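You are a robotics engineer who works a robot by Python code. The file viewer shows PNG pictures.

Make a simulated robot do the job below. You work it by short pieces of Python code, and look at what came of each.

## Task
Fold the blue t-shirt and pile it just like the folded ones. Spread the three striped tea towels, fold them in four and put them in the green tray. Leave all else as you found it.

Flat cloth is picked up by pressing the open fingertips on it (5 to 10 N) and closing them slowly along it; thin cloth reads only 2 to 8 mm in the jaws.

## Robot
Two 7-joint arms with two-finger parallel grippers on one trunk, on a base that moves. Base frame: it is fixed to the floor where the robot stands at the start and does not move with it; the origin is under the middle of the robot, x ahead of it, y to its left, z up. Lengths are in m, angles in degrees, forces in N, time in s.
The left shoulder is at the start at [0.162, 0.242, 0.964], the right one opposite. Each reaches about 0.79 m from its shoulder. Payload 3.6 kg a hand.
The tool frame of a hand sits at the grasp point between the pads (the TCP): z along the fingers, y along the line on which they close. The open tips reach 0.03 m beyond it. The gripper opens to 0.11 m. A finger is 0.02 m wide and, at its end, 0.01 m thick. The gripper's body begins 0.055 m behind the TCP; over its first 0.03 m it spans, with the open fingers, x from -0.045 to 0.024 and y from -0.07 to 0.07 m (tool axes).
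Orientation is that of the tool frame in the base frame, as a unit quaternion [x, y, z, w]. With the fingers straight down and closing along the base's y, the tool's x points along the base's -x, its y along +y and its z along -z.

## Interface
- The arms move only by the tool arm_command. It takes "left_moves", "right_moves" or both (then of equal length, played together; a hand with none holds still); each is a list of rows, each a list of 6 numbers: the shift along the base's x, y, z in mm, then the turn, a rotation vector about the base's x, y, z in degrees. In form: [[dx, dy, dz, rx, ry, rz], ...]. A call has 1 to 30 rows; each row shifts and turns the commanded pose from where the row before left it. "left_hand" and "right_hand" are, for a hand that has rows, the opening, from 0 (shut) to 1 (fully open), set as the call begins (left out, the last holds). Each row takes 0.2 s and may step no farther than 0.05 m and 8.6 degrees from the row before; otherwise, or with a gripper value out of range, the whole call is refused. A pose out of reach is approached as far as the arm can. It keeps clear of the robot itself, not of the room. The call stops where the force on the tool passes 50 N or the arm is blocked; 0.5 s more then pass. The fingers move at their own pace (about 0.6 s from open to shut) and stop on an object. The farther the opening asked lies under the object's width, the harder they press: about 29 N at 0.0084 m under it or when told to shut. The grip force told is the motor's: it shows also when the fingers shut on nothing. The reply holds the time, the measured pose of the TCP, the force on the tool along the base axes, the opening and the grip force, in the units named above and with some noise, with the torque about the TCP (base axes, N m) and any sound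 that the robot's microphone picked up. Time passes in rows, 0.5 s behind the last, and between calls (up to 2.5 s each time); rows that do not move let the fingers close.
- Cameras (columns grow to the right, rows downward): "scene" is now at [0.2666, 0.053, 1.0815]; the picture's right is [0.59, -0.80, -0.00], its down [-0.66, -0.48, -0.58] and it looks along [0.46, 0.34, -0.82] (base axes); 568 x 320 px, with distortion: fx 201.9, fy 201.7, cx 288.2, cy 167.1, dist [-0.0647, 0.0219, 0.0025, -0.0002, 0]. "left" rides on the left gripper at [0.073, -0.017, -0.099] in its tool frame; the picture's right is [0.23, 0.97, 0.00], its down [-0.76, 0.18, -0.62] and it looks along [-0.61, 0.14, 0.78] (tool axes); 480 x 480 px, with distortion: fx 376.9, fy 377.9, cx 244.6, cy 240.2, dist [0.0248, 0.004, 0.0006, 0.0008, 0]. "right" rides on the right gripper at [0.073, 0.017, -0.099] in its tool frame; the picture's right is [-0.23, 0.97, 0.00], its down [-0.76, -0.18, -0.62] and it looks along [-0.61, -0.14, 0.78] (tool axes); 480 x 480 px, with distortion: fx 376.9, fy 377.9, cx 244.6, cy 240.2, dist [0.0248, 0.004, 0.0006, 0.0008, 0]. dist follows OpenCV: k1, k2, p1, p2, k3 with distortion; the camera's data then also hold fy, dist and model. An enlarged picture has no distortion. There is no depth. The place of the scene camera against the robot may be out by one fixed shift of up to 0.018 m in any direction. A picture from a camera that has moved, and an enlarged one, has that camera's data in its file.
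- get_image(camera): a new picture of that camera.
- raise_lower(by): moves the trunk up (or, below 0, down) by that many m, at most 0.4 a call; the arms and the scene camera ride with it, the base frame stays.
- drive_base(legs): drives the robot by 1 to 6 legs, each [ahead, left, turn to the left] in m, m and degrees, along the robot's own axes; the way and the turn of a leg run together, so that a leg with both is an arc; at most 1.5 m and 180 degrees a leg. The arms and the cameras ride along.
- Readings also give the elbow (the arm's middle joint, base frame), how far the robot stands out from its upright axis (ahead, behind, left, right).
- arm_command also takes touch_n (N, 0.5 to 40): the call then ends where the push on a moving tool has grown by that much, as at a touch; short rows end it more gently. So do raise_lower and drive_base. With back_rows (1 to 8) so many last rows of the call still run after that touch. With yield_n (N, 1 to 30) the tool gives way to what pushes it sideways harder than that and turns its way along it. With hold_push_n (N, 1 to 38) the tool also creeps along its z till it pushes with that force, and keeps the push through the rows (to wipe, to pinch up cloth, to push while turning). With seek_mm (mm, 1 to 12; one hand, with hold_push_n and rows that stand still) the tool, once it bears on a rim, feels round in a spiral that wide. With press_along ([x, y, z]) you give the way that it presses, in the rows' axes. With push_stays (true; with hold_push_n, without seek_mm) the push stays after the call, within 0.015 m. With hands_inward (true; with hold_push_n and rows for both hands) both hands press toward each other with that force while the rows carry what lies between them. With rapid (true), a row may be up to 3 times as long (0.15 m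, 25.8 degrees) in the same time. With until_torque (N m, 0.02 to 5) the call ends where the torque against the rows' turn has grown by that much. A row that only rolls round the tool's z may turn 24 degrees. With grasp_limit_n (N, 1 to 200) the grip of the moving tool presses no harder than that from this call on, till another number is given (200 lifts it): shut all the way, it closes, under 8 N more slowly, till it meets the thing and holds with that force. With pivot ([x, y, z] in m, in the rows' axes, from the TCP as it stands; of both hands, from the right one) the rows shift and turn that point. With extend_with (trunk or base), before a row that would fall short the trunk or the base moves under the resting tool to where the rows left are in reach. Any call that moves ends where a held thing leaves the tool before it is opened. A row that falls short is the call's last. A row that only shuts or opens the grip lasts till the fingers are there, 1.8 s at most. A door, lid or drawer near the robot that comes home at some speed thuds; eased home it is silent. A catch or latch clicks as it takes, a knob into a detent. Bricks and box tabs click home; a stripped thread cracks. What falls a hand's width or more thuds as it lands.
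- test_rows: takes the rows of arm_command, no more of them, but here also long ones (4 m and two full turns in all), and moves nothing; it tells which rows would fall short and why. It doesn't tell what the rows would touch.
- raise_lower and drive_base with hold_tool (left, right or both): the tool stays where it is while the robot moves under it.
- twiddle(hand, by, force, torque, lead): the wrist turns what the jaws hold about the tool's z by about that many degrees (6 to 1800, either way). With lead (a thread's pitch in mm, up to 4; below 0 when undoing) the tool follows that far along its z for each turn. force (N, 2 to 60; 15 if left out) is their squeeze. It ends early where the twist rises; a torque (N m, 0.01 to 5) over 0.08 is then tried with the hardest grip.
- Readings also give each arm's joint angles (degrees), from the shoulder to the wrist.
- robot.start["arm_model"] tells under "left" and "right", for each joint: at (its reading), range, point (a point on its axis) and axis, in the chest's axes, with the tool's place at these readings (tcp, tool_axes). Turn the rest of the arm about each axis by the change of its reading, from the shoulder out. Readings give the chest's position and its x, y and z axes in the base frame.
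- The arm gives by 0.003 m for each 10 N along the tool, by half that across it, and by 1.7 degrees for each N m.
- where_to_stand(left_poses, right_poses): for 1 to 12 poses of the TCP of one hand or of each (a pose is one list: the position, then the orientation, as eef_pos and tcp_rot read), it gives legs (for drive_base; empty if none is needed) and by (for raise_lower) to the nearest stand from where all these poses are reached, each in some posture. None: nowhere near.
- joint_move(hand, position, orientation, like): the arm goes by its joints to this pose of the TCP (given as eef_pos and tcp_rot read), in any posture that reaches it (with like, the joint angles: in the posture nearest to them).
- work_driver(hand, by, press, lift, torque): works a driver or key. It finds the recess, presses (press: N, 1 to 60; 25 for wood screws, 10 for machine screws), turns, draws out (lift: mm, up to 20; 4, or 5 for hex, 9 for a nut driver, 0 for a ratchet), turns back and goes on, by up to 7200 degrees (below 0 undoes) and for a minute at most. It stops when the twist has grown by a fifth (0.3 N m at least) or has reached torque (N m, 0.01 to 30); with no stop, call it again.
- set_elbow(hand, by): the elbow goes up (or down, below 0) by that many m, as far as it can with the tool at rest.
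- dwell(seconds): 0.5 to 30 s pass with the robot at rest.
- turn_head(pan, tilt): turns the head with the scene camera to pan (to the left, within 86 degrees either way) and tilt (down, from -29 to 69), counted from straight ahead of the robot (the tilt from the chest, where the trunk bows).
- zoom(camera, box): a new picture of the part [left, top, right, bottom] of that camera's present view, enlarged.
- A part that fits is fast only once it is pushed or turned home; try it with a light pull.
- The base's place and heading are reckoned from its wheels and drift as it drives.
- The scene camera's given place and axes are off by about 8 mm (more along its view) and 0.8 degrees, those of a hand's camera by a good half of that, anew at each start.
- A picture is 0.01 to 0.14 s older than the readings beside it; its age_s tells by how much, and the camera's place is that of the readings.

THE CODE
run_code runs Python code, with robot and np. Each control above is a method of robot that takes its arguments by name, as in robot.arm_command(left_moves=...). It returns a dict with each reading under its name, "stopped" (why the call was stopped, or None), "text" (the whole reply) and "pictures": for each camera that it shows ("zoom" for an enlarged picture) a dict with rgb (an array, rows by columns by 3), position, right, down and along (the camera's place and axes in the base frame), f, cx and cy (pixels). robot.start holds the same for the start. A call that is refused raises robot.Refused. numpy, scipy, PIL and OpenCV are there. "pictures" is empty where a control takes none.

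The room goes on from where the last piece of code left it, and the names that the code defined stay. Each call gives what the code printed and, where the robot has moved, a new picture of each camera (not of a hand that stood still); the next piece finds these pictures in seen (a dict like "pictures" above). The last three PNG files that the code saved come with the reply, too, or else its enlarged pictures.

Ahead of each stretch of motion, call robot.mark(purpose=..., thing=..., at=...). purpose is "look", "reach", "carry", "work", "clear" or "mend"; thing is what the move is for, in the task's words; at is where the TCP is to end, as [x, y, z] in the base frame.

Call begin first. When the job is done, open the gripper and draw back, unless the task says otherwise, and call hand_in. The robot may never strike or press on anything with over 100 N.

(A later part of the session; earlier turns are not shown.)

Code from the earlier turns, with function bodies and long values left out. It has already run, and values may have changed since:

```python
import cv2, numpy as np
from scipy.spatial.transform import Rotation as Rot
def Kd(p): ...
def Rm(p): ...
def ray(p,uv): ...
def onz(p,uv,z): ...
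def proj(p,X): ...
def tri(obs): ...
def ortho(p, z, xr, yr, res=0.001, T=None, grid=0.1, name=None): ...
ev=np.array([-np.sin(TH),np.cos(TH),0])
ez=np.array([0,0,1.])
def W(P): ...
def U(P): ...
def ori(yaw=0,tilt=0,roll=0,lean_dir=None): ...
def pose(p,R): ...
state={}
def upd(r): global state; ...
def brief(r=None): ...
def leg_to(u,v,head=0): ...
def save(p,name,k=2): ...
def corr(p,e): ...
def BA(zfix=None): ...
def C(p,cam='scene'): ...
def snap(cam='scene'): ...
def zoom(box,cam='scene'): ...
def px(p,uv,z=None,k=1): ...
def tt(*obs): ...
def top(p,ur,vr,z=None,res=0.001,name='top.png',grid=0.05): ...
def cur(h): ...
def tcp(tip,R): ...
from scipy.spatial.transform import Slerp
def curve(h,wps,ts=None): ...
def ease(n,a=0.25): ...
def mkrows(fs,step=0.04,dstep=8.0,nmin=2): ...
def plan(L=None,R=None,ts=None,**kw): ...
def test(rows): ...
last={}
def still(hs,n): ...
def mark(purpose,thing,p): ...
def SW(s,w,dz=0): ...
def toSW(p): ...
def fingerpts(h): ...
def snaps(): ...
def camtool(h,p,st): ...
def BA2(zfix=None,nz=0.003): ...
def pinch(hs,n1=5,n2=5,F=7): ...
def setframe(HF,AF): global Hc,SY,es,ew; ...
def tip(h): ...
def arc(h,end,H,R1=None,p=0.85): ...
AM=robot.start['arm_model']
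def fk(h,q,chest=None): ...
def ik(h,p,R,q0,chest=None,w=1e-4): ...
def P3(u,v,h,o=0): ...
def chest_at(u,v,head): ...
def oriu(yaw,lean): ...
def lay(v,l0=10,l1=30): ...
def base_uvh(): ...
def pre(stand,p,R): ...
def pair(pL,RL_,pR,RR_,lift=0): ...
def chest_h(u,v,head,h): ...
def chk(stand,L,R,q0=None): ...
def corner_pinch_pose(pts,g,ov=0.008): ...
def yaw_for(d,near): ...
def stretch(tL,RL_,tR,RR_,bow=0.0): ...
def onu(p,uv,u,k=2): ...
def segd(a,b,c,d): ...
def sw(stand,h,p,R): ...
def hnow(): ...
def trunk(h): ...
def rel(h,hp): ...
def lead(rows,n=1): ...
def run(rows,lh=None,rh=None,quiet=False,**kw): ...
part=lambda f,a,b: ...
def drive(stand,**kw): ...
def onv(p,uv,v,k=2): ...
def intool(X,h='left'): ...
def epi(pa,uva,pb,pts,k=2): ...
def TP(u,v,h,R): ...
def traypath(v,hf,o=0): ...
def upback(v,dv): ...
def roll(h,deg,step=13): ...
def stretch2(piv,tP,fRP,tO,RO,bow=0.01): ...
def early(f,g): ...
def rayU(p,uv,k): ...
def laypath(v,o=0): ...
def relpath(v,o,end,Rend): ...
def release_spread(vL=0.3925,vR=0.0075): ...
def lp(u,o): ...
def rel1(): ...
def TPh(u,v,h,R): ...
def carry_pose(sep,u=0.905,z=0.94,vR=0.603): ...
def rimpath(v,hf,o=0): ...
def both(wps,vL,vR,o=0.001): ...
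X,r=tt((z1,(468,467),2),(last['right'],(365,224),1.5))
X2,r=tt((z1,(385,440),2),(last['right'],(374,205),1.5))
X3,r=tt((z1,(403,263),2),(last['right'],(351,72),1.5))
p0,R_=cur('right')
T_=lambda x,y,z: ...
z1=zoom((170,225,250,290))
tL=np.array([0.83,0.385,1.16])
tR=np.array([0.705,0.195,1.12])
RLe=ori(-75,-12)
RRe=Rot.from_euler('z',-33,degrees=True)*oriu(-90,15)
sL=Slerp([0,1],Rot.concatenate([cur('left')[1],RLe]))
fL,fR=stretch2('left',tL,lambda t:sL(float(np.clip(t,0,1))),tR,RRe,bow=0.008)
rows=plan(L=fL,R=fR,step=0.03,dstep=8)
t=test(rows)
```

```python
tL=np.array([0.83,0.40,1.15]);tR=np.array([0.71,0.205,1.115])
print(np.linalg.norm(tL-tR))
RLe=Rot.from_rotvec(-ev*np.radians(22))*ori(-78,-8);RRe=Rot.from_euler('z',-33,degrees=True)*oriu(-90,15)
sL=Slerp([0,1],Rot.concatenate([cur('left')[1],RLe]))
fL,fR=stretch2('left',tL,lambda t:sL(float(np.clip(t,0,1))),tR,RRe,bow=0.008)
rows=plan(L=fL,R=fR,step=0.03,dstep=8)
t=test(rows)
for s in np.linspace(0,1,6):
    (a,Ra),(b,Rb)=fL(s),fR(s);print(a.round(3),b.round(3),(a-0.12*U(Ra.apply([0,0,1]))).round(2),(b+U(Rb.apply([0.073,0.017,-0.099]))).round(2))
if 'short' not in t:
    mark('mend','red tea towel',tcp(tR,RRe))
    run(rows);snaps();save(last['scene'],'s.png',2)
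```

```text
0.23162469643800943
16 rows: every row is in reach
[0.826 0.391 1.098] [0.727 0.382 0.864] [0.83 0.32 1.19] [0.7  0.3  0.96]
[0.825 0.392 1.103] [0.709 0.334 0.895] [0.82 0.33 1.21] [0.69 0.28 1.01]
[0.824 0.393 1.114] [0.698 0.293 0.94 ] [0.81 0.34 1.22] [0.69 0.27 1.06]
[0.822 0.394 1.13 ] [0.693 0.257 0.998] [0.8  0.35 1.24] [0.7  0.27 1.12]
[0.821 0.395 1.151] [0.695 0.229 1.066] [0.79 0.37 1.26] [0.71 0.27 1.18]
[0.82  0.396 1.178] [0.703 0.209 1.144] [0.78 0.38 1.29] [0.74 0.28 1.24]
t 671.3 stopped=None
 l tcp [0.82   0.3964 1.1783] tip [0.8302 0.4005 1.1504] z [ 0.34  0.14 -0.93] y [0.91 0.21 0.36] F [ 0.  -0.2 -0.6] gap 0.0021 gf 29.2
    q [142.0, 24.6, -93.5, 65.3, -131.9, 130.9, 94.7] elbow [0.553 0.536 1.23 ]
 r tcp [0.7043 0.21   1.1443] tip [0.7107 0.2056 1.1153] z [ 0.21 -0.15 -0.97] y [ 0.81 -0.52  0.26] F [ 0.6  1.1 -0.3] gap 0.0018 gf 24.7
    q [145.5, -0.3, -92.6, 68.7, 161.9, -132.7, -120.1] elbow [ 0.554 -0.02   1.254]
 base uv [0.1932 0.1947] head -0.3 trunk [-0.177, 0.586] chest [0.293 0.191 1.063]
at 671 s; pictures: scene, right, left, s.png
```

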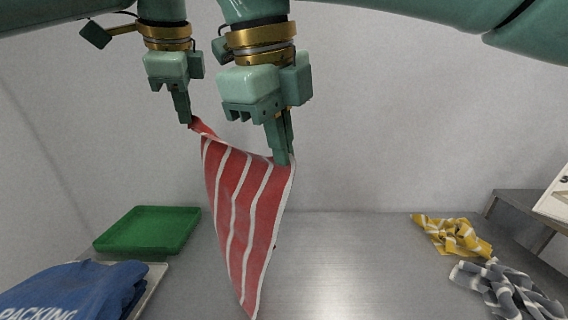

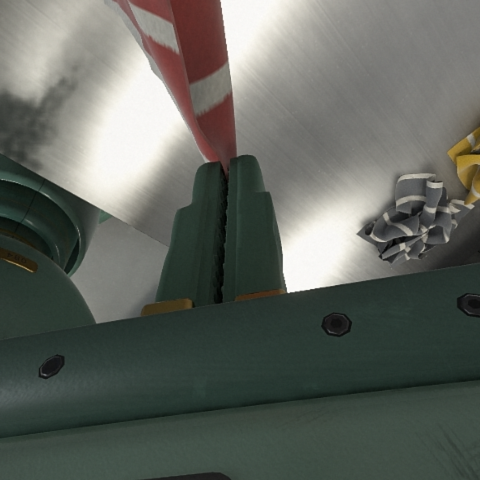

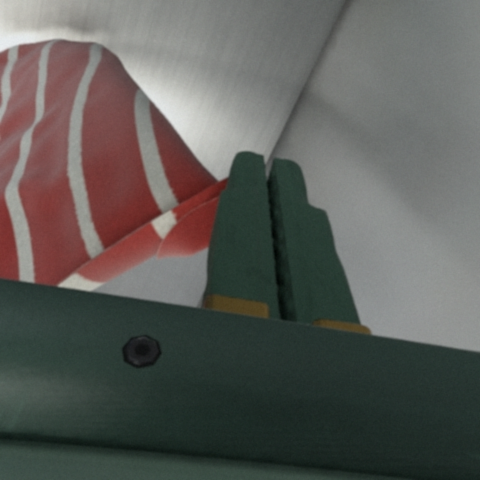

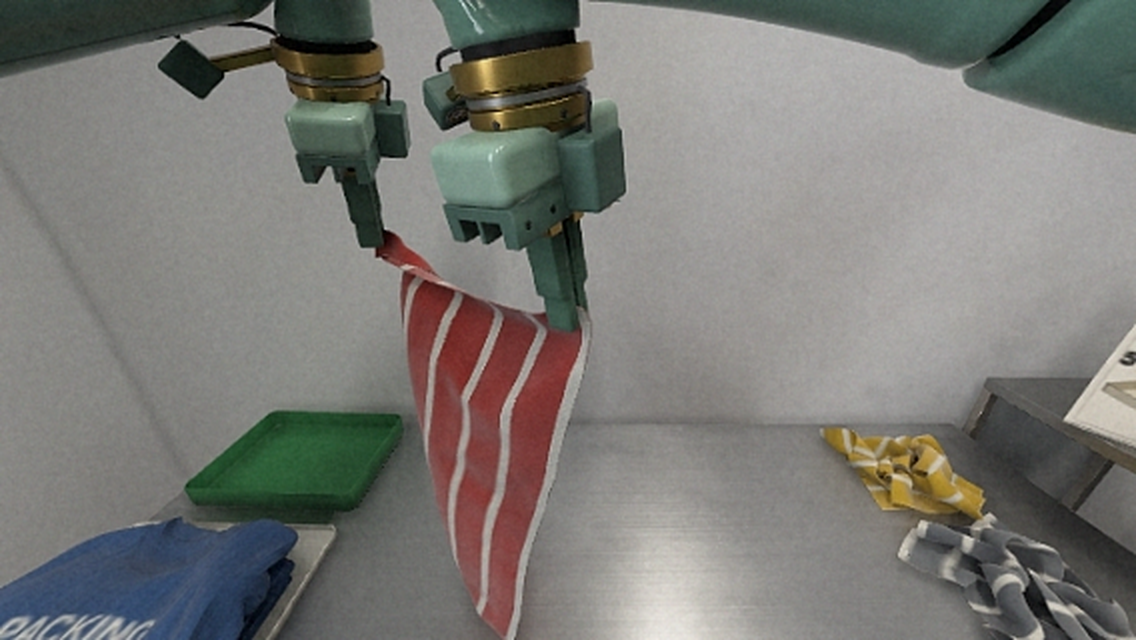

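```python
qr=np.array(state['right_joint angles'])
def chain(h,q,ps):
    for p,R_ in ps:
        q,e=ik(h,np.array(p,float),R_,q);print(np.round(p,2),q.round(0),'err %.4f'%e,'el',fk(h,q)[2][3].round(2))
    return q
lay=[TP(0.93,0.06,0.41,oriu(-90,30)),TP(0.82,0.06,0.31,oriu(-90,22)),TP(0.6,0.06,0.05,oriu(-90,12)),TP(0.51,0.06,0.012,oriu(-90,-13))]
print('flipped lay');chain('right',qr,lay)
print('present');q=chain('right',qr,[(tcp((0.72,0.2,1.2),ori(-70,20)),ori(-70,20)),(tcp((0.73,0.2,1.25),ori(-30,50)),ori(-30,50)),(tcp((0.73,0.2,1.275),ori(0,68)),ori(0,68)),(tcp((0.73,0.2,1.275),ori(45,68)),ori(45,68))])
qn=np.array([147.6,33.4,-81.7,102.6,-104.3,62.7,-155.7])
for s in np.linspace(0,1,9):
    P,Rq,_=fk('right',qr+(qn-qr)*s);print(round(s,2),P.round(2),'z',U(Rq.apply([0,0,1])).round(2),'x',U(Rq.apply([1,0,0])).round(2))
print(np.round(AM['right']['axis'],2),AM['right']['at'])
```

```text
flipped lay
[0.92 0.06 1.14] [ 106.   -1.  -22.   61.   95. -164. -172.] err 0.0351 el [ 0.62 -0.03  1.08]
[0.81 0.06 1.04] [ 101.   20.  -51.   89.  127. -155. -151.] err 0.0000 el [ 0.61 -0.14  1.05]
[0.59 0.06 0.78] [  60.   35.  -63.  136.  105. -144. -132.] err 0.0000 el [ 0.51 -0.21  0.87]
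[0.52 0.06 0.74] [  57.   36.  -67.  131.  120. -138. -132.] err 0.0000 el [ 0.49 -0.21  0.86]
present
[0.72 0.21 1.23] [ 144.  -18.  -82.   29.  164. -164. -172.] err 0.0694 el [0.54 0.07 1.24]
[0.71 0.21 1.27] [ 152.   -2.  -83.   83.  159. -164. -172.] err 0.0796 el [ 0.52 -0.01  1.28]
[0.7  0.2  1.29] [ 147.    5.  -76.  114.  139. -164. -172.] err 0.1292 el [ 0.54 -0.05  1.27]
[0.71 0.18 1.29] [ 135.    8.  -59.  142.  134. -164. -172.] err 0.2593 el [ 0.58 -0.07  1.22]
0.0 [0.7  0.21 1.14] z [ 0.21 -0.15 -0.97] x [ 0.54  0.84 -0.01]
0.12 [0.77 0.22 1.18] z [ 0.59  0.02 -0.81] x [0.53 0.74 0.4 ]
0.25 [0.82 0.23 1.26] z [ 0.88  0.2  -0.43] x [0.2  0.67 0.72]
0.38 [0.82 0.25 1.36] z [0.91 0.41 0.05] x [-0.32  0.61  0.73]
0.5 [0.76 0.27 1.43] z [0.66 0.64 0.39] x [-0.75  0.53  0.39]
0.62 [0.69 0.29 1.43] z [0.32 0.86 0.39] x [-0.9   0.4  -0.15]
0.75 [0.64 0.29 1.38] z [0.16 0.98 0.11] x [-0.76  0.19 -0.62]
0.88 [0.66 0.25 1.32] z [ 0.31  0.92 -0.23] x [-0.49 -0.06 -0.87]
1.0 [0.71 0.18 1.29] z [ 0.65  0.66 -0.38] x [-0.27 -0.27 -0.93]
[[ 0.   -1.   -0.  ]
 [ 0.57  0.   -0.82]
 [ 0.82 -0.13  0.56]
 [-0.58 -0.23  0.78]
 [-0.33  0.94  0.03]
 [-0.52  0.37 -0.77]
 [ 0.4   0.01 -0.92]] [124.49, 7.5, -76.67, 112.13, -116.92, 122.48, -115.04]
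at 671 s; pictures: none, as the robot has not moved
```

```python
RLa=ori(-85,78)
pL=np.array([0.70,0.45,1.0])
rows=lead(plan(L=[(np.array([0.80,0.47,1.15]),ori(-82,25)),(pL,RLa)],step=0.04),2)
t=test(rows)
if 'short' not in t:
    mark('mend','red tea towel',pL)
    run(rows,lh=0.4,quiet=True)
    RH=ori(40,68);p=tcp((0.74,0.195,1.255),RH)
    qn,e=ik('right',p,RH,[147.6,33.4,-81.7,102.6,-104.3,62.7,-155.7]);print(qn,e)
    mark('mend','red tea towel',p)
    r=upd(robot.joint_move(hand='right',position=[float(x) for x in W(p)],orientation=[float(x) for x in RH.as_quat()],like=[float(x) for x in qn]))
    brief();snaps();save(last['scene'],'s.png',2);save(last['left'],'l.png',1.5);save(last['right'],'r.png',1.5)
```

```text
16 rows: every row is in reach
[ 147.9259   33.8645  -84.6855  106.2342 -111.9277   63.489  -147.3738] 1.7320086108154012e-07
Traceback (most recent call last):
  File "code252", line 11, in <module>
    r=upd(robot.joint_move(hand='right',position=[float(x) for x in W(p)],orientation=[float(x) for x in RH.as_quat()],like=[float(x) for x in qn]))
          ~~~~~~~~~~~~~~~~^^^^^^^^^^^^^^^^^^^^^^^^^^^^^^^^^^^^^^^^^^^^^^^^^^^^^^^^^^^^^^^^^^^^^^^^^^^^^^^^^^^^^^^^^^^^^^^^^^^^^^^^^^^^^^^^^^^^^^^^^
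Refused: it found no way there; nothing moved
at 678 s; pictures: scene, left
```

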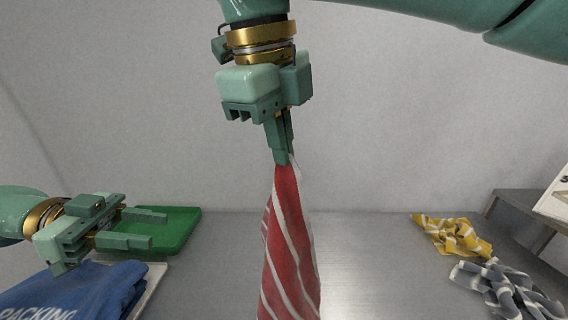

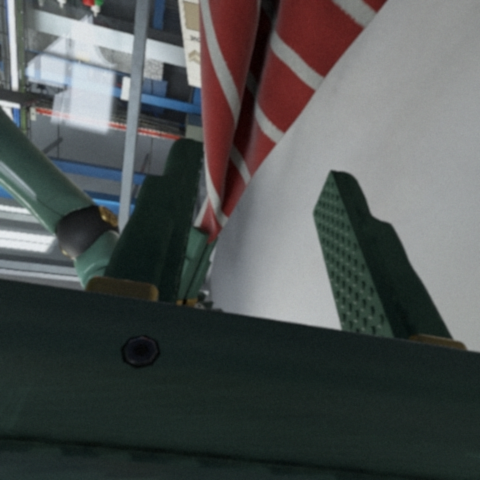

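```python
qr=np.array(state['right_joint angles']);brief()
P0,R0_,_=fk('right',qr);pc,Rcur=cur('right');dP=pc-P0;dR=Rcur*R0_.inv()
def fq(s):
    q=qr+(qn-qr)*s;P,Rq,pts=fk('right',q)
    P=P+dP*(1-s)-ez*0.07*np.sin(np.pi*s)
    return P,Rot.from_rotvec(dR.as_rotvec()*(1-s))*Rq
rows=plan(R=fq,step=0.045,dstep=8.5);print(len(rows['right_moves']))
t=test(rows)
q=qr
for s in np.linspace(0,1,21):
    P,Rq=fq(s);q,e=ik('right',P,Rq,q)
    if round(s*20)%2==0: print(round(s,2),P.round(2),q.round(0),round(e,4),U(Rq.apply([0,0,1])).round(2))
```

```text
t 677.9 stopped=None
 l tcp [0.6993 0.4502 1.0005] tip [0.7022 0.421  0.9942] z [ 0.09 -0.97 -0.21] y [1.  0.1 0. ] F [-0.8 -1.2  0.2] gap 0.0442 gf 0.0
    q [69.9, 74.6, -49.5, 102.8, -45.9, 73.7, 84.0] elbow [0.409 0.728 1.01 ]
 r tcp [0.7039 0.2101 1.1441] tip [0.7104 0.2058 1.1151] z [ 0.21 -0.15 -0.97] y [ 0.81 -0.52  0.26] F [ 0.5  0.4 -0.4] gap 0.0018 gf 25.8
    q [145.7, -0.3, -92.6, 68.7, 162.0, -132.7, -120.0] elbow [ 0.554 -0.02   1.254]
 base uv [0.1932 0.1947] head -0.3 trunk [-0.177, 0.586] chest [0.294 0.191 1.062]
39
39 rows: every row is in reach
0.0 [0.7  0.21 1.14] [ 146.   -0.  -93.   68.  162. -133. -120.] 0.0 [ 0.21 -0.15 -0.97]
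0.1 [0.76 0.21 1.15] [ 141.    4.  -87.   76.  130. -116. -118.] 0.0 [ 0.52 -0.03 -0.85]
0.2 [0.81 0.22 1.18] [ 137.    8.  -84.   83.   99. -100. -119.] 0.0 [ 0.8   0.11 -0.59]
0.3 [0.83 0.24 1.24] [ 134.   12.  -82.   89.   69.  -83. -122.] 0.0 [ 0.94  0.27 -0.21]
0.4 [0.81 0.25 1.3 ] [ 132.   16.  -81.   94.   42.  -65. -128.] 0.0 [0.87 0.46 0.16]
0.5 [0.76 0.27 1.35] [ 132.   19.  -80.   99.   18.  -44. -136.] 0.0 [0.64 0.66 0.39]
0.6 [0.69 0.29 1.35] [ 134.   22.  -81.  102.    1.  -23. -148.] 0.0 [0.36 0.85 0.39]
0.7 [0.65 0.3  1.32] [ 142.   26.  -88.  104.  -11.   -4. -159.] 0.0 [0.19 0.96 0.18]
0.8 [0.65 0.28 1.28] [ 155.   28. -101.  106.  -21.   10. -167.] 0.0 [ 0.21  0.97 -0.11]
0.9 [0.68 0.24 1.26] [ 170.   27. -116.  106.  -40.   19. -163.] 0.0 [ 0.42  0.84 -0.33]
1.0 [0.72 0.18 1.27] [ 170.   31. -112.  106.  -90.   40. -142.] 0.0 [ 0.71  0.6  -0.37]
at 678 s; pictures: scene
```

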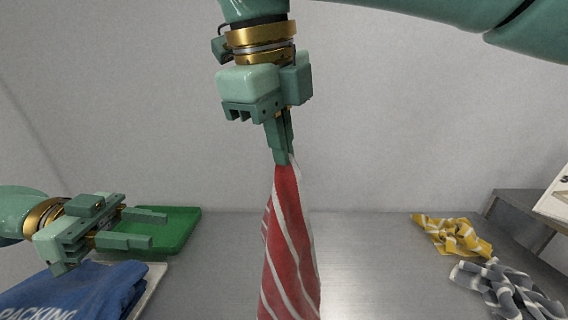

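```python
run(rows);snaps();save(last['scene'],'s.png',2);save(last['left'],'l.png',1.5);save(last['right'],'r.png',1.5)
```

```text
t 686.7 stopped=None
 l tcp [0.6995 0.4501 1.0004] tip [0.7023 0.4209 0.9941] z [ 0.09 -0.97 -0.21] y [1.  0.1 0. ] F [-0.8 -1.4  0.1] gap 0.0442 gf 0.1
    q [69.9, 74.5, -49.6, 102.7, -46.0, 73.7, 83.9] elbow [0.409 0.727 1.011]
 r tcp [0.719  0.1767 1.2661] tip [0.7403 0.1945 1.2548] z [ 0.71  0.6  -0.38] y [-0.64  0.77  0.01] F [ 0.4  0.3 -0.1] gap 0.0018 gf 25.3
    q [157.4, 33.9, -96.6, 106.3, -103.1, 53.3, -143.7] elbow [ 0.486 -0.201  1.27 ]
 base uv [0.1932 0.1947] head -0.3 trunk [-0.177, 0.586] chest [0.293 0.191 1.063]
at 687 s; pictures: scene, right, s.png, l.png, r.png
```

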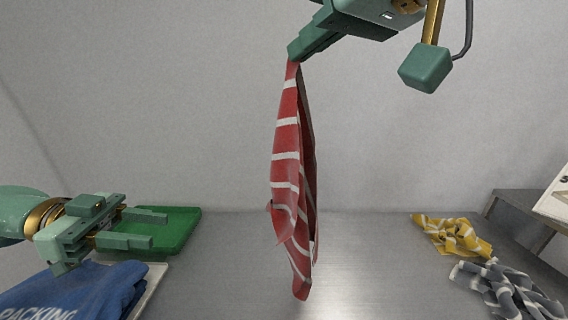

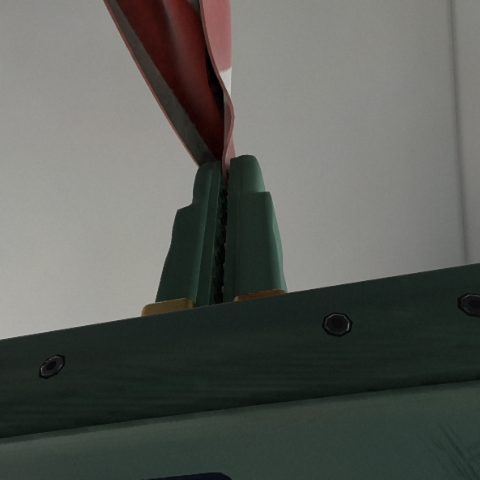

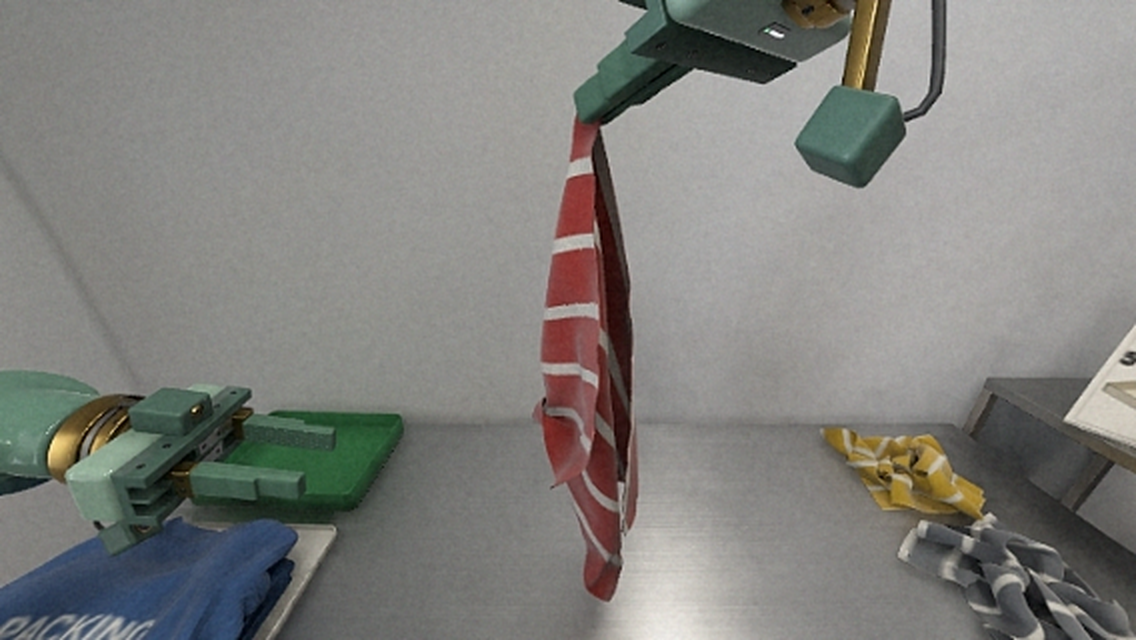

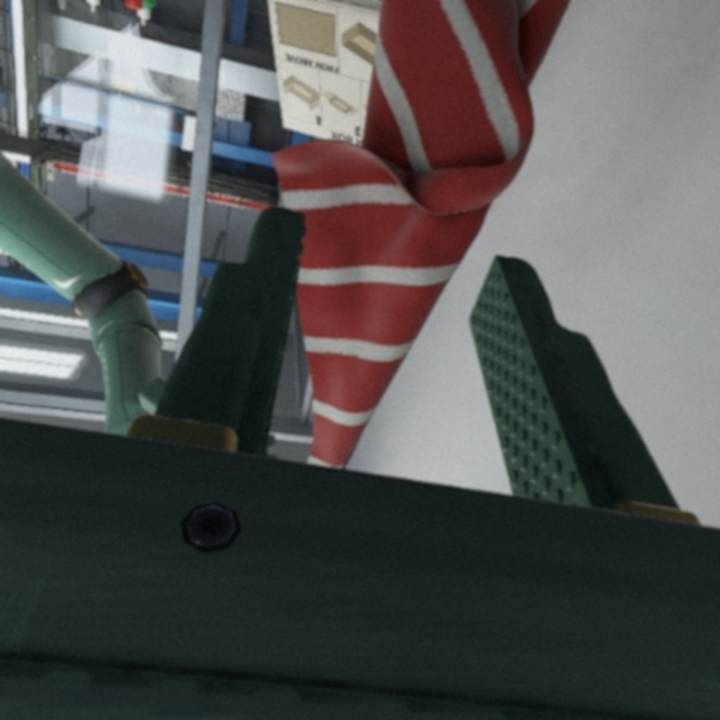

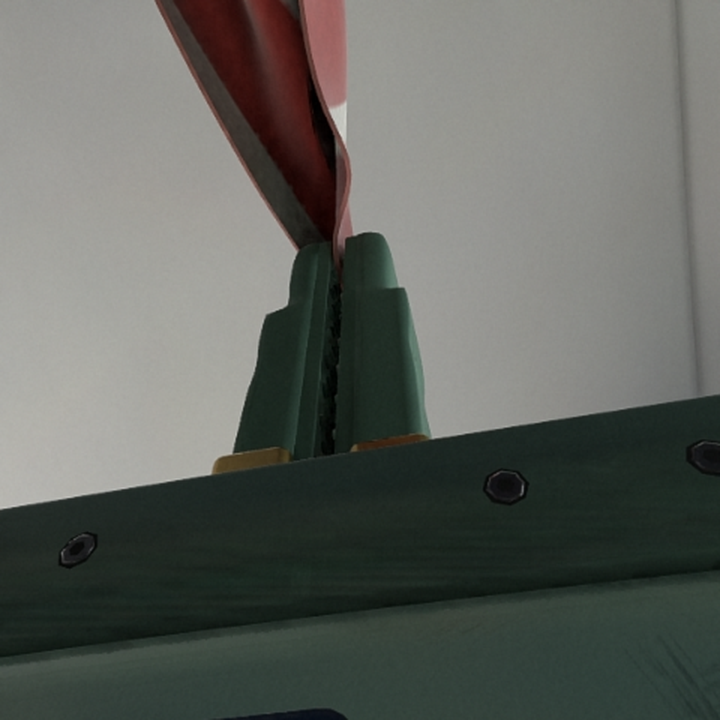

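```python
z1=zoom((250,180,320,260));save(z1,'z1.png',2)
snaps()
print(tt((last['scene'],(553,487),2),(last['left'],(273,152),1.5)))
print(tt((last['scene'],(590,445),2),(last['left'],(285,200),1.5)))
qr=state['right_joint angles']
for a_,tl,p in[(-10,60,(0.83,0.15,1.23)),(-25,60,(0.83,0.12,1.23)),(-40,60,(0.83,0.10,1.23))]:
    R_=ori(a_,tl);q,e=ik('right',tcp(p,R_),R_,qr);print(a_,q.round(0),round(e,4),fk('right',q)[2][3].round(2),fk('right',q)[2][5].round(2))
```

```text
(array([0.6734, 0.2182, 0.9984]), array([0.001, 0.001]))
(array([0.6851, 0.1906, 1.028 ]), array([0.0014, 0.0014]))
-10 [ 166.    6. -118.   81. -112.   84. -124.] 0.0 [ 0.48 -0.06  1.32] [0.64 0.18 1.34]
-25 [ 167.   -0. -124.   75. -112.   95. -123.] 0.0 [ 0.48 -0.02  1.32] [0.66 0.2  1.34]
-40 [ 166.   -8. -131.   63. -111.  106. -125.] 0.0 [0.48 0.02 1.31] [0.68 0.22 1.34]
at 690 s; pictures: z1.png
```

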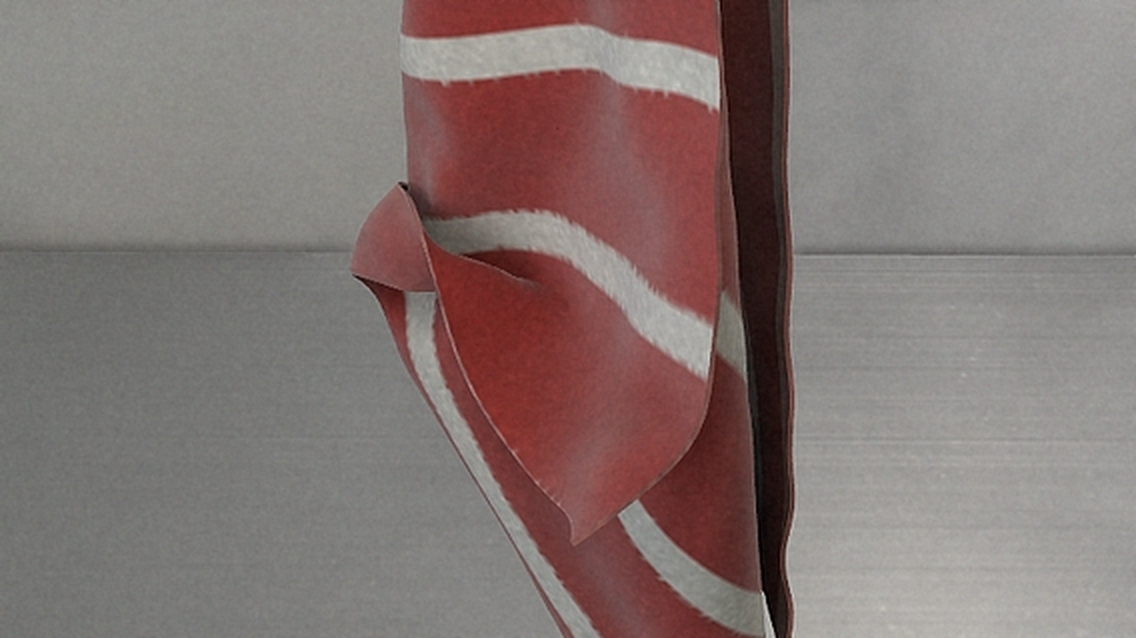

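```python
RH=ori(-35,62);RLa=ori(-68,78)
pL=tcp((0.765,0.285,0.99),RLa)
rows=plan(L=[(pL,RLa)],R=[(tcp((0.80,0.12,1.23),RH),RH)],step=0.02,dstep=7)
t=test(rows)
if 'short' not in t:
    mark('mend','red tea towel',tcp((0.81,0.17,0.985),RLa))
    run(rows);snaps();save(last['scene'],'s.png',2);save(last['left'],'l.png',1.5)
```

```text
14 rows: every row is in reach
t 695.6 stopped=None
 l tcp [0.754  0.3125 0.9956] tip [0.7647 0.2852 0.9895] z [ 0.36 -0.91 -0.2 ] y [ 0.93  0.37 -0.01] F [-0.1 -1.2  0.3] gap 0.0442 gf 0.1
    q [81.7, 59.5, -63.9, 113.7, -66.7, 31.5, 131.2] elbow [0.483 0.688 0.994]
 r tcp [0.7781 0.1354 1.244 ] tip [0.7997 0.1201 1.2299] z [ 0.72 -0.51 -0.47] y [ 0.57  0.82 -0.  ] F [ 0.3  0.2 -0.4] gap 0.0018 gf 25.9
    q [163.5, -1.6, -115.0, 74.5, -129.9, 117.3, -125.7] elbow [ 0.49  -0.015  1.313]
 base uv [0.1932 0.1947] head -0.3 trunk [-0.177, 0.586] chest [0.293 0.192 1.063]
at 696 s; pictures: scene, right, left, s.png, l.png
```

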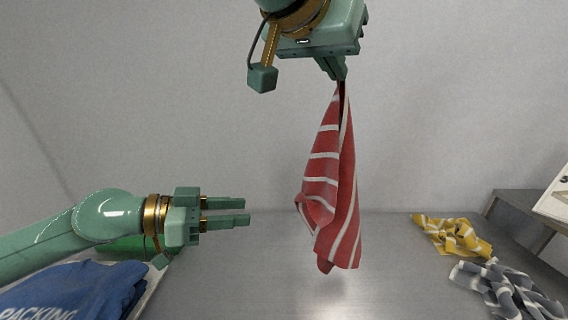

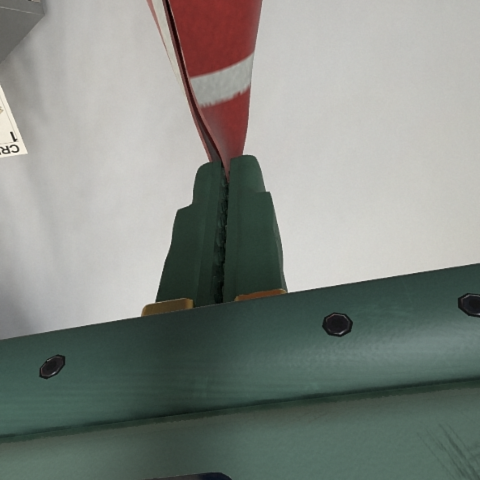

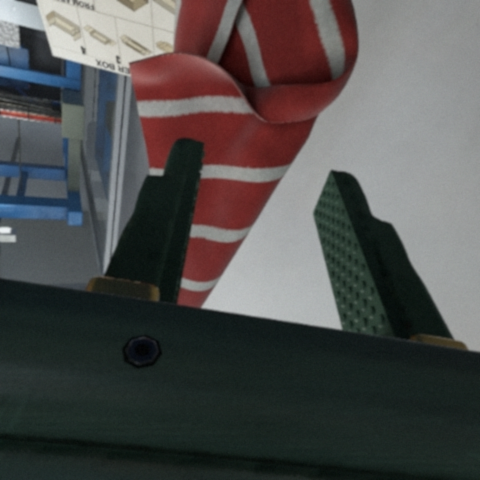

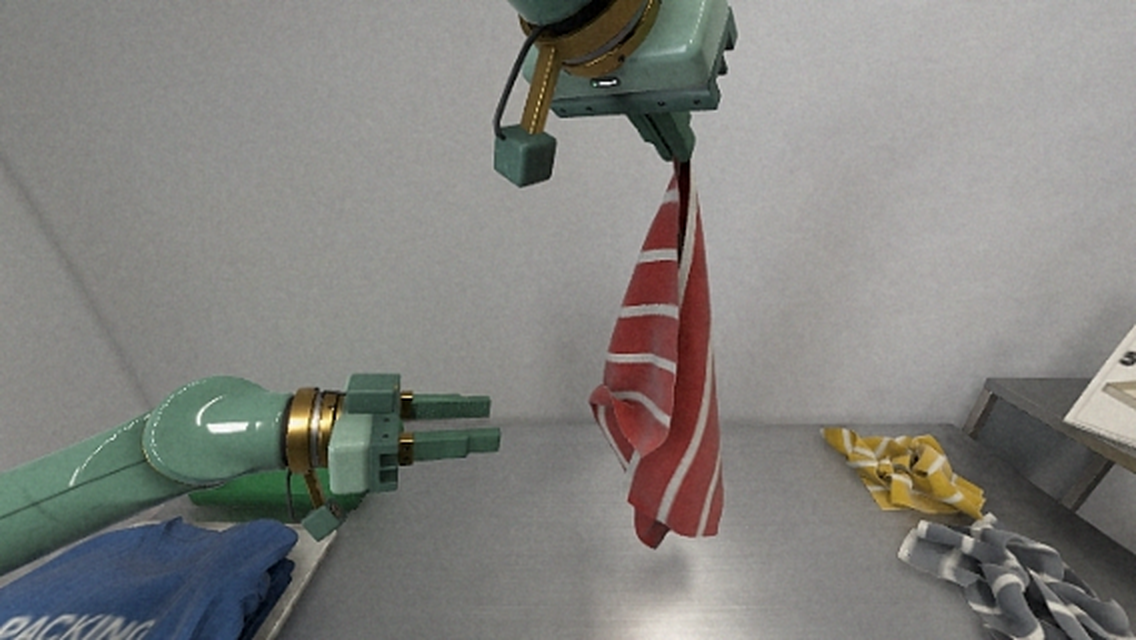

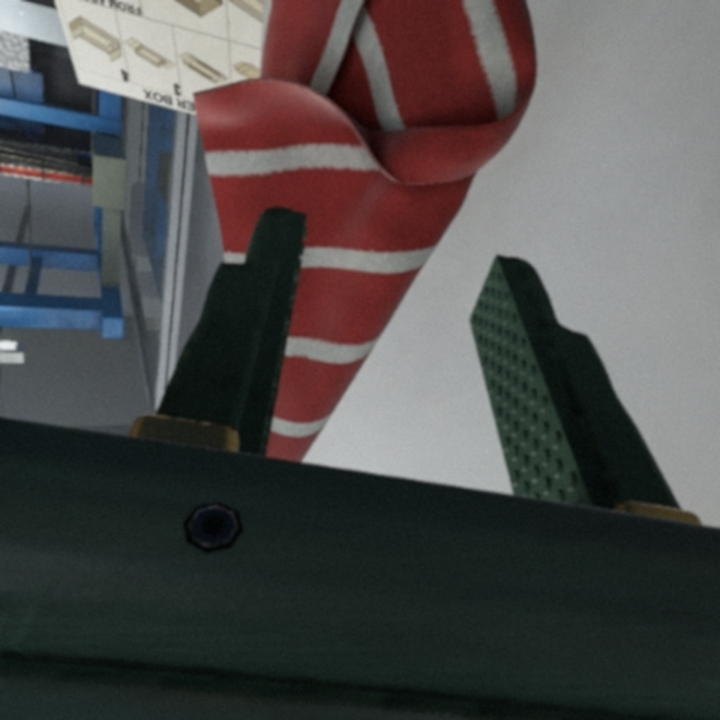

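```python
snaps();save(last['scene'],'s.png',2);save(last['left'],'l.png',1.5);save(last['right'],'r.png',1.5)
```

```text
at 698 s; pictures: s.png, l.png, r.png
```

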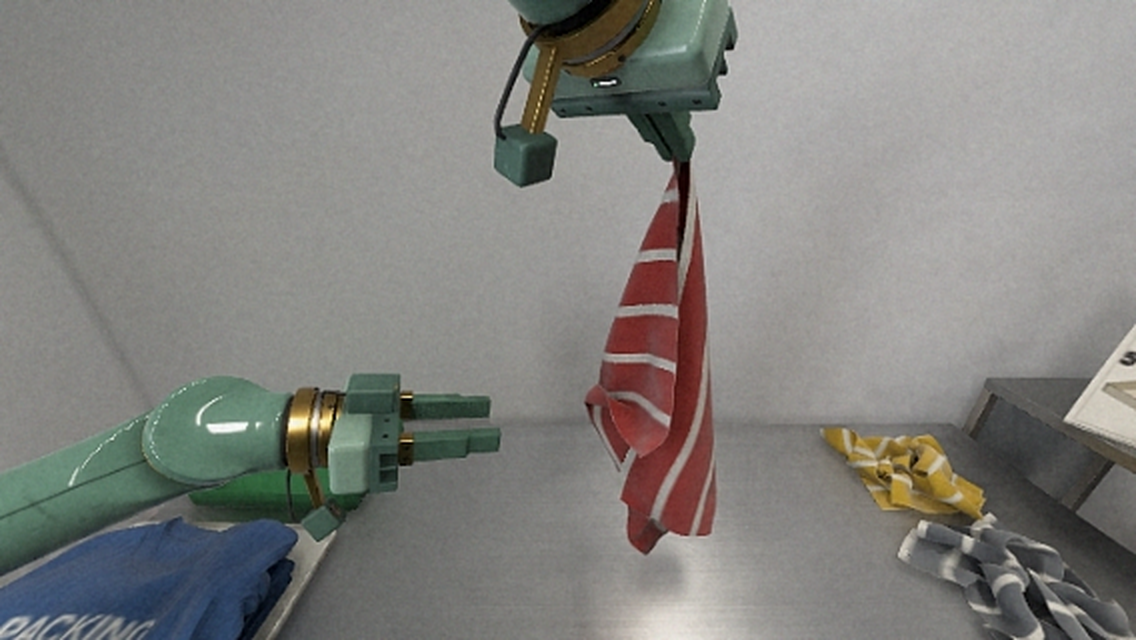

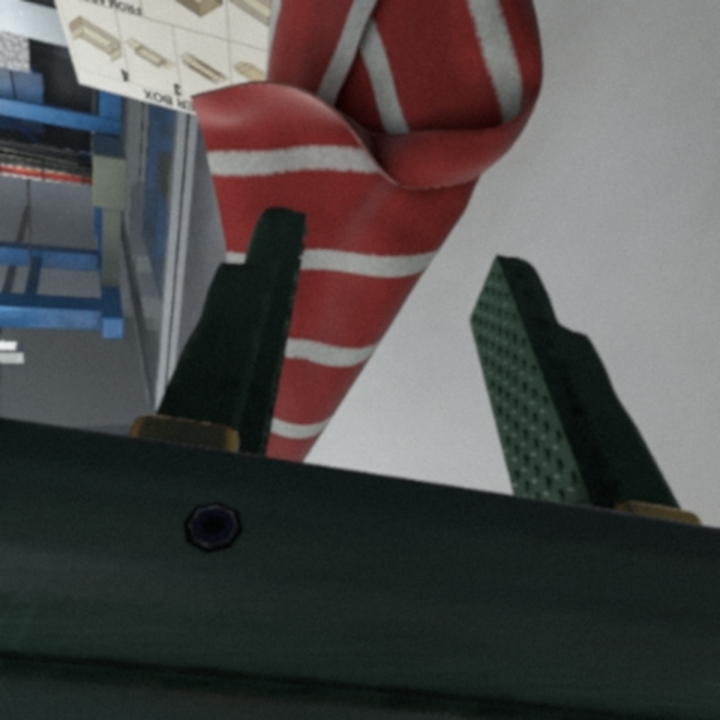

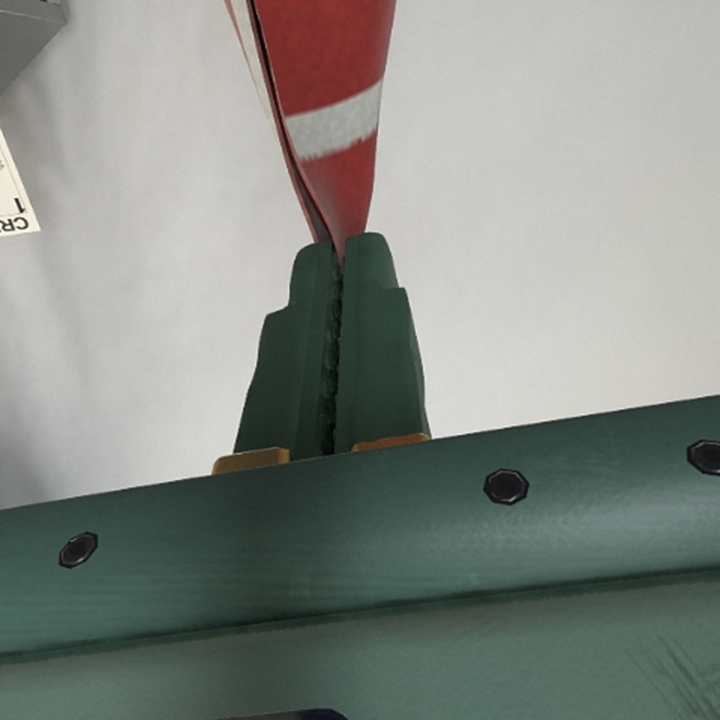

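```python
qr=state['right_joint angles']
for a_,tl,p in[(-110,25,(0.76,0.10,1.22)),(-130,20,(0.74,0.10,1.22)),(-130,10,(0.74,0.12,1.22))]:
    R_=ori(a_,tl);q,e=ik('right',tcp(p,R_),R_,qr);print(a_,q.round(0),round(e,4),fk('right',q)[2][3].round(2),fk('right',q)[2][5].round(2))
RH=Rot.from_rotvec(-ev*np.radians(18))*ori(-135,22)
print(U(RH.apply([1,0,0])).round(2),U(RH.apply([0,0,1])).round(2))
rows=plan(R=[(tcp((0.785,0.09,1.225),RH),RH)],step=0.02,dstep=8)
t=test(rows)
```

```text
-110 [ 159.  -13. -147.   36. -105.  164. -122.] 0.0557 [0.51 0.03 1.28] [0.74 0.17 1.39]
-130 [ 161.   -9. -147.   40.  -96.  164.  -99.] 0.0527 [0.51 0.02 1.29] [0.74 0.14 1.4 ]
-130 [ 160.  -11. -147.   31.  -91.  164.  -98.] 0.0281 [0.51 0.02 1.29] [0.74 0.14 1.42]
[ 0.74  0.66 -0.15] [ 0.03 -0.26 -0.96]
17 rows: right hand would fall short: row 10, 11, 12, 13, 14 (row 10: joint 2, 6 at its end (1 is at the shoulder); short by 0.002 m and 4.0 degrees; the last pose is in reach with the trunk moved by 0.15 m; with extend_with the robot looks for a place from which the rows are in reach)
at 701 s; pictures: scene
```

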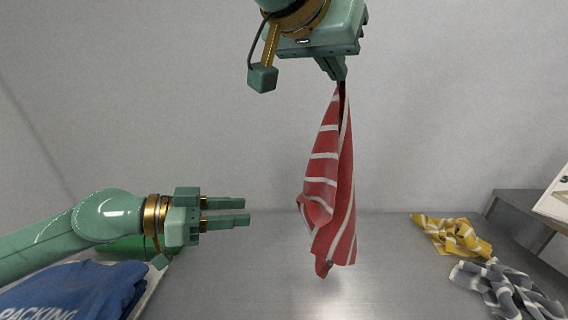

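```python
z1=zoom((285,175,355,245));z2=zoom((110,30,290,210),'left');save(z1,'z1.png',2);save(z2,'z2.png',1.6)
ql=state['left_joint angles']
for az in(-45,-30,-15,0):
    for nm,R_ in(('below',ori(az,78)),('top',ori(az-180,-75))):
        q0=np.array(ql,float)
        if nm=='top': q0[6]-=180
        q,e=ik('left',tcp((0.76,0.15,0.98),R_),R_,q0);print(az,nm,q.round(0),round(e,4),fk('left',q)[2][3].round(2),fk('left',q)[2][5].round(2))
```

```text
-45 below [ 113.   34. -104.  126.   18.  -53.  109.] 0.0 [0.59 0.58 1.08] [0.61 0.3  1.03]
-45 top [  79.   32.  -62.  124. -164.   61.   27.] 0.0211 [0.57 0.58 0.94] [0.63 0.31 1.05]
-30 below [ 96.  26. -87. 128.  31. -86. 106.] 0.0 [0.6  0.55 1.01] [0.57 0.26 1.03]
-30 top [ 152.    8. -127.  123. -164.   61.  109.] 0.0548 [0.54 0.45 1.27] [0.58 0.23 1.09]
-15 below [  58.    3.  -56.  124.   17. -108.   78.] 0.0 [0.53 0.42 0.84] [0.55 0.21 1.03]
-15 top [  59.    2.  -55.  124.   22. -112. -101.] 0.0 [0.54 0.42 0.84] [0.55 0.2  1.04]
0 below [ 38. -22. -47. 116. -20. -98.  57.] 0.0 [0.43 0.3  0.8 ] [0.54 0.15 1.03]
0 top [  39.  -23.  -46.  116.  -15. -103. -122.] 0.0 [0.44 0.29 0.81] [0.55 0.15 1.04]
at 702 s; pictures: z1.png, z2.png
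```

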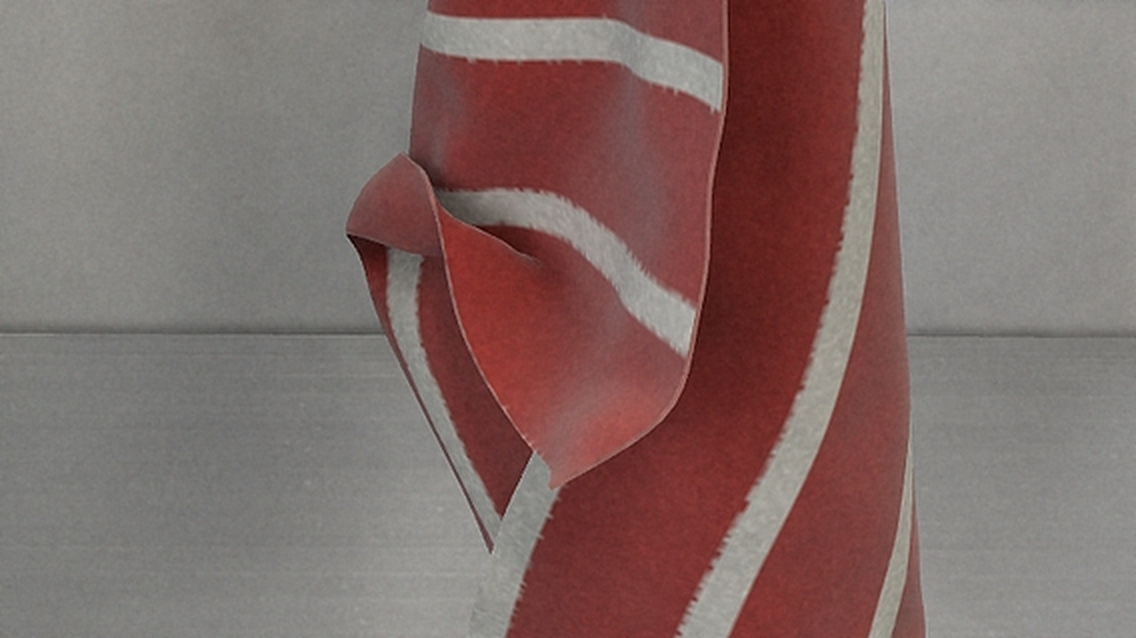

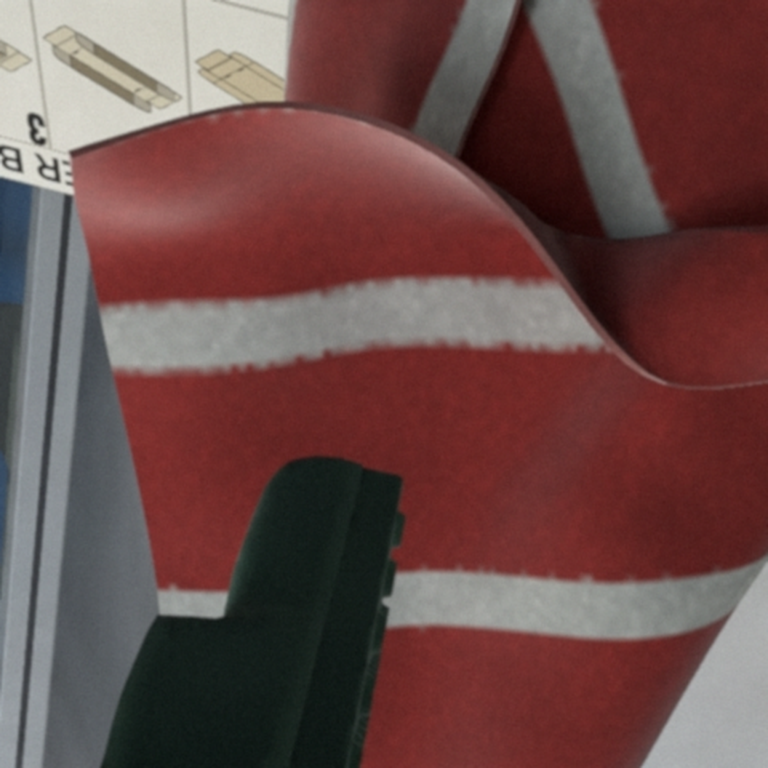

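```python
mark('mend','red tea towel',cur('right')[0])
r=upd(robot.raise_lower(by=0.13,hold_tool='both'));print(r['stopped']);brief()
RH=Rot.from_rotvec(-ev*np.radians(14))*ori(-135,24)
rows=plan(R=[(tcp((0.785,0.10,1.23),RH),RH)],step=0.02,dstep=8)
t=test(rows)
if 'short' not in t:
    run(rows);snaps();save(last['scene'],'s.png',2);save(last['left'],'l.png',1.5)
```

```text
None
t 704.1 stopped=None
 l tcp [0.754  0.3119 0.9953] tip [0.7647 0.2846 0.9892] z [ 0.36 -0.91 -0.2 ] y [ 0.93  0.37 -0.01] F [-0.4 -1.2  0.1] gap 0.0442 gf 0.1
    q [57.6, 48.0, -60.4, 94.1, -57.1, 35.8, 99.9] elbow [0.447 0.648 1.052]
 r tcp [0.7785 0.1357 1.2431] tip [0.8002 0.1206 1.229 ] z [ 0.72 -0.5  -0.47] y [ 0.57  0.82 -0.  ] F [ 0.5  0.5 -0.4] gap 0.0018 gf 25.4
    q [140.7, -1.6, -118.6, 81.7, -137.9, 110.7, -107.9] elbow [ 0.502 -0.017  1.389]
 base uv [0.1932 0.1947] head -0.3 trunk [-0.307, 0.456] chest [0.244 0.191 1.192]
17 rows: right hand would fall short: row 11, 12, 13, 14, 15 (row 11: joint 2 at its end (1 is at the shoulder); short by 0.001 m and 4.0 degrees; no clear posture reaches the last pose from here; it does with the base 0.1 m ahead and 0.0 to the left; it does with the tool turned by [25.0, -15.0, 5.0] degrees about the base axes; with extend_with the robot looks for a place from which the rows are in reach)
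at 704 s; pictures: scene
```

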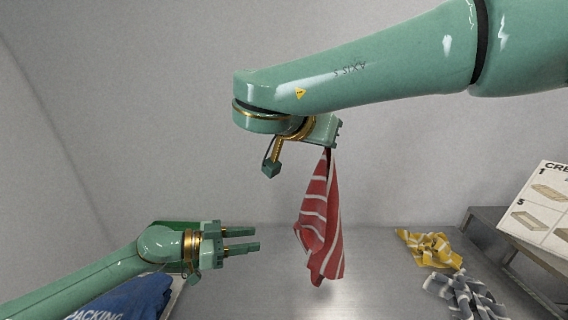

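```python
RH=Rot.from_rotvec(-ev*np.radians(14))*ori(-135,22)
pL=tcp((0.72,0.26,0.985),RLa)
rows=plan(L=[(pL,RLa)],R=[(tcp((0.735,0.08,1.225),RH),RH)],step=0.02,dstep=8)
t=test(rows)
if 'short' not in t:
    run(rows);snaps();save(last['scene'],'s.png',2);save(last['left'],'l.png',1.5)
```

```text
17 rows: every row is in reach
t 708.3 stopped=None
 l tcp [0.7093 0.2863 0.9917] tip [0.7204 0.2591 0.9856] z [ 0.37 -0.91 -0.2 ] y [0.93 0.38 0.  ] F [-0.4 -1.2  0.1] gap 0.0442 gf 0.1
    q [56.1, 51.3, -65.2, 105.6, -59.9, 23.9, 108.9] elbow [0.431 0.659 1.057]
 r tcp [0.7358 0.087  1.255 ] tip [0.7347 0.0791 1.2261] z [-0.04 -0.26 -0.96] y [ 0.69 -0.71  0.17] F [ 0.4  0.7 -0.5] gap 0.0018 gf 25.3
    q [133.7, 2.3, -110.4, 48.1, -122.8, 148.6, -63.9] elbow [ 0.523 -0.036  1.366]
 base uv [0.1932 0.1947] head -0.3 trunk [-0.307, 0.456] chest [0.243 0.191 1.194]
at 708 s; pictures: scene, right, left, s.png, l.png
```

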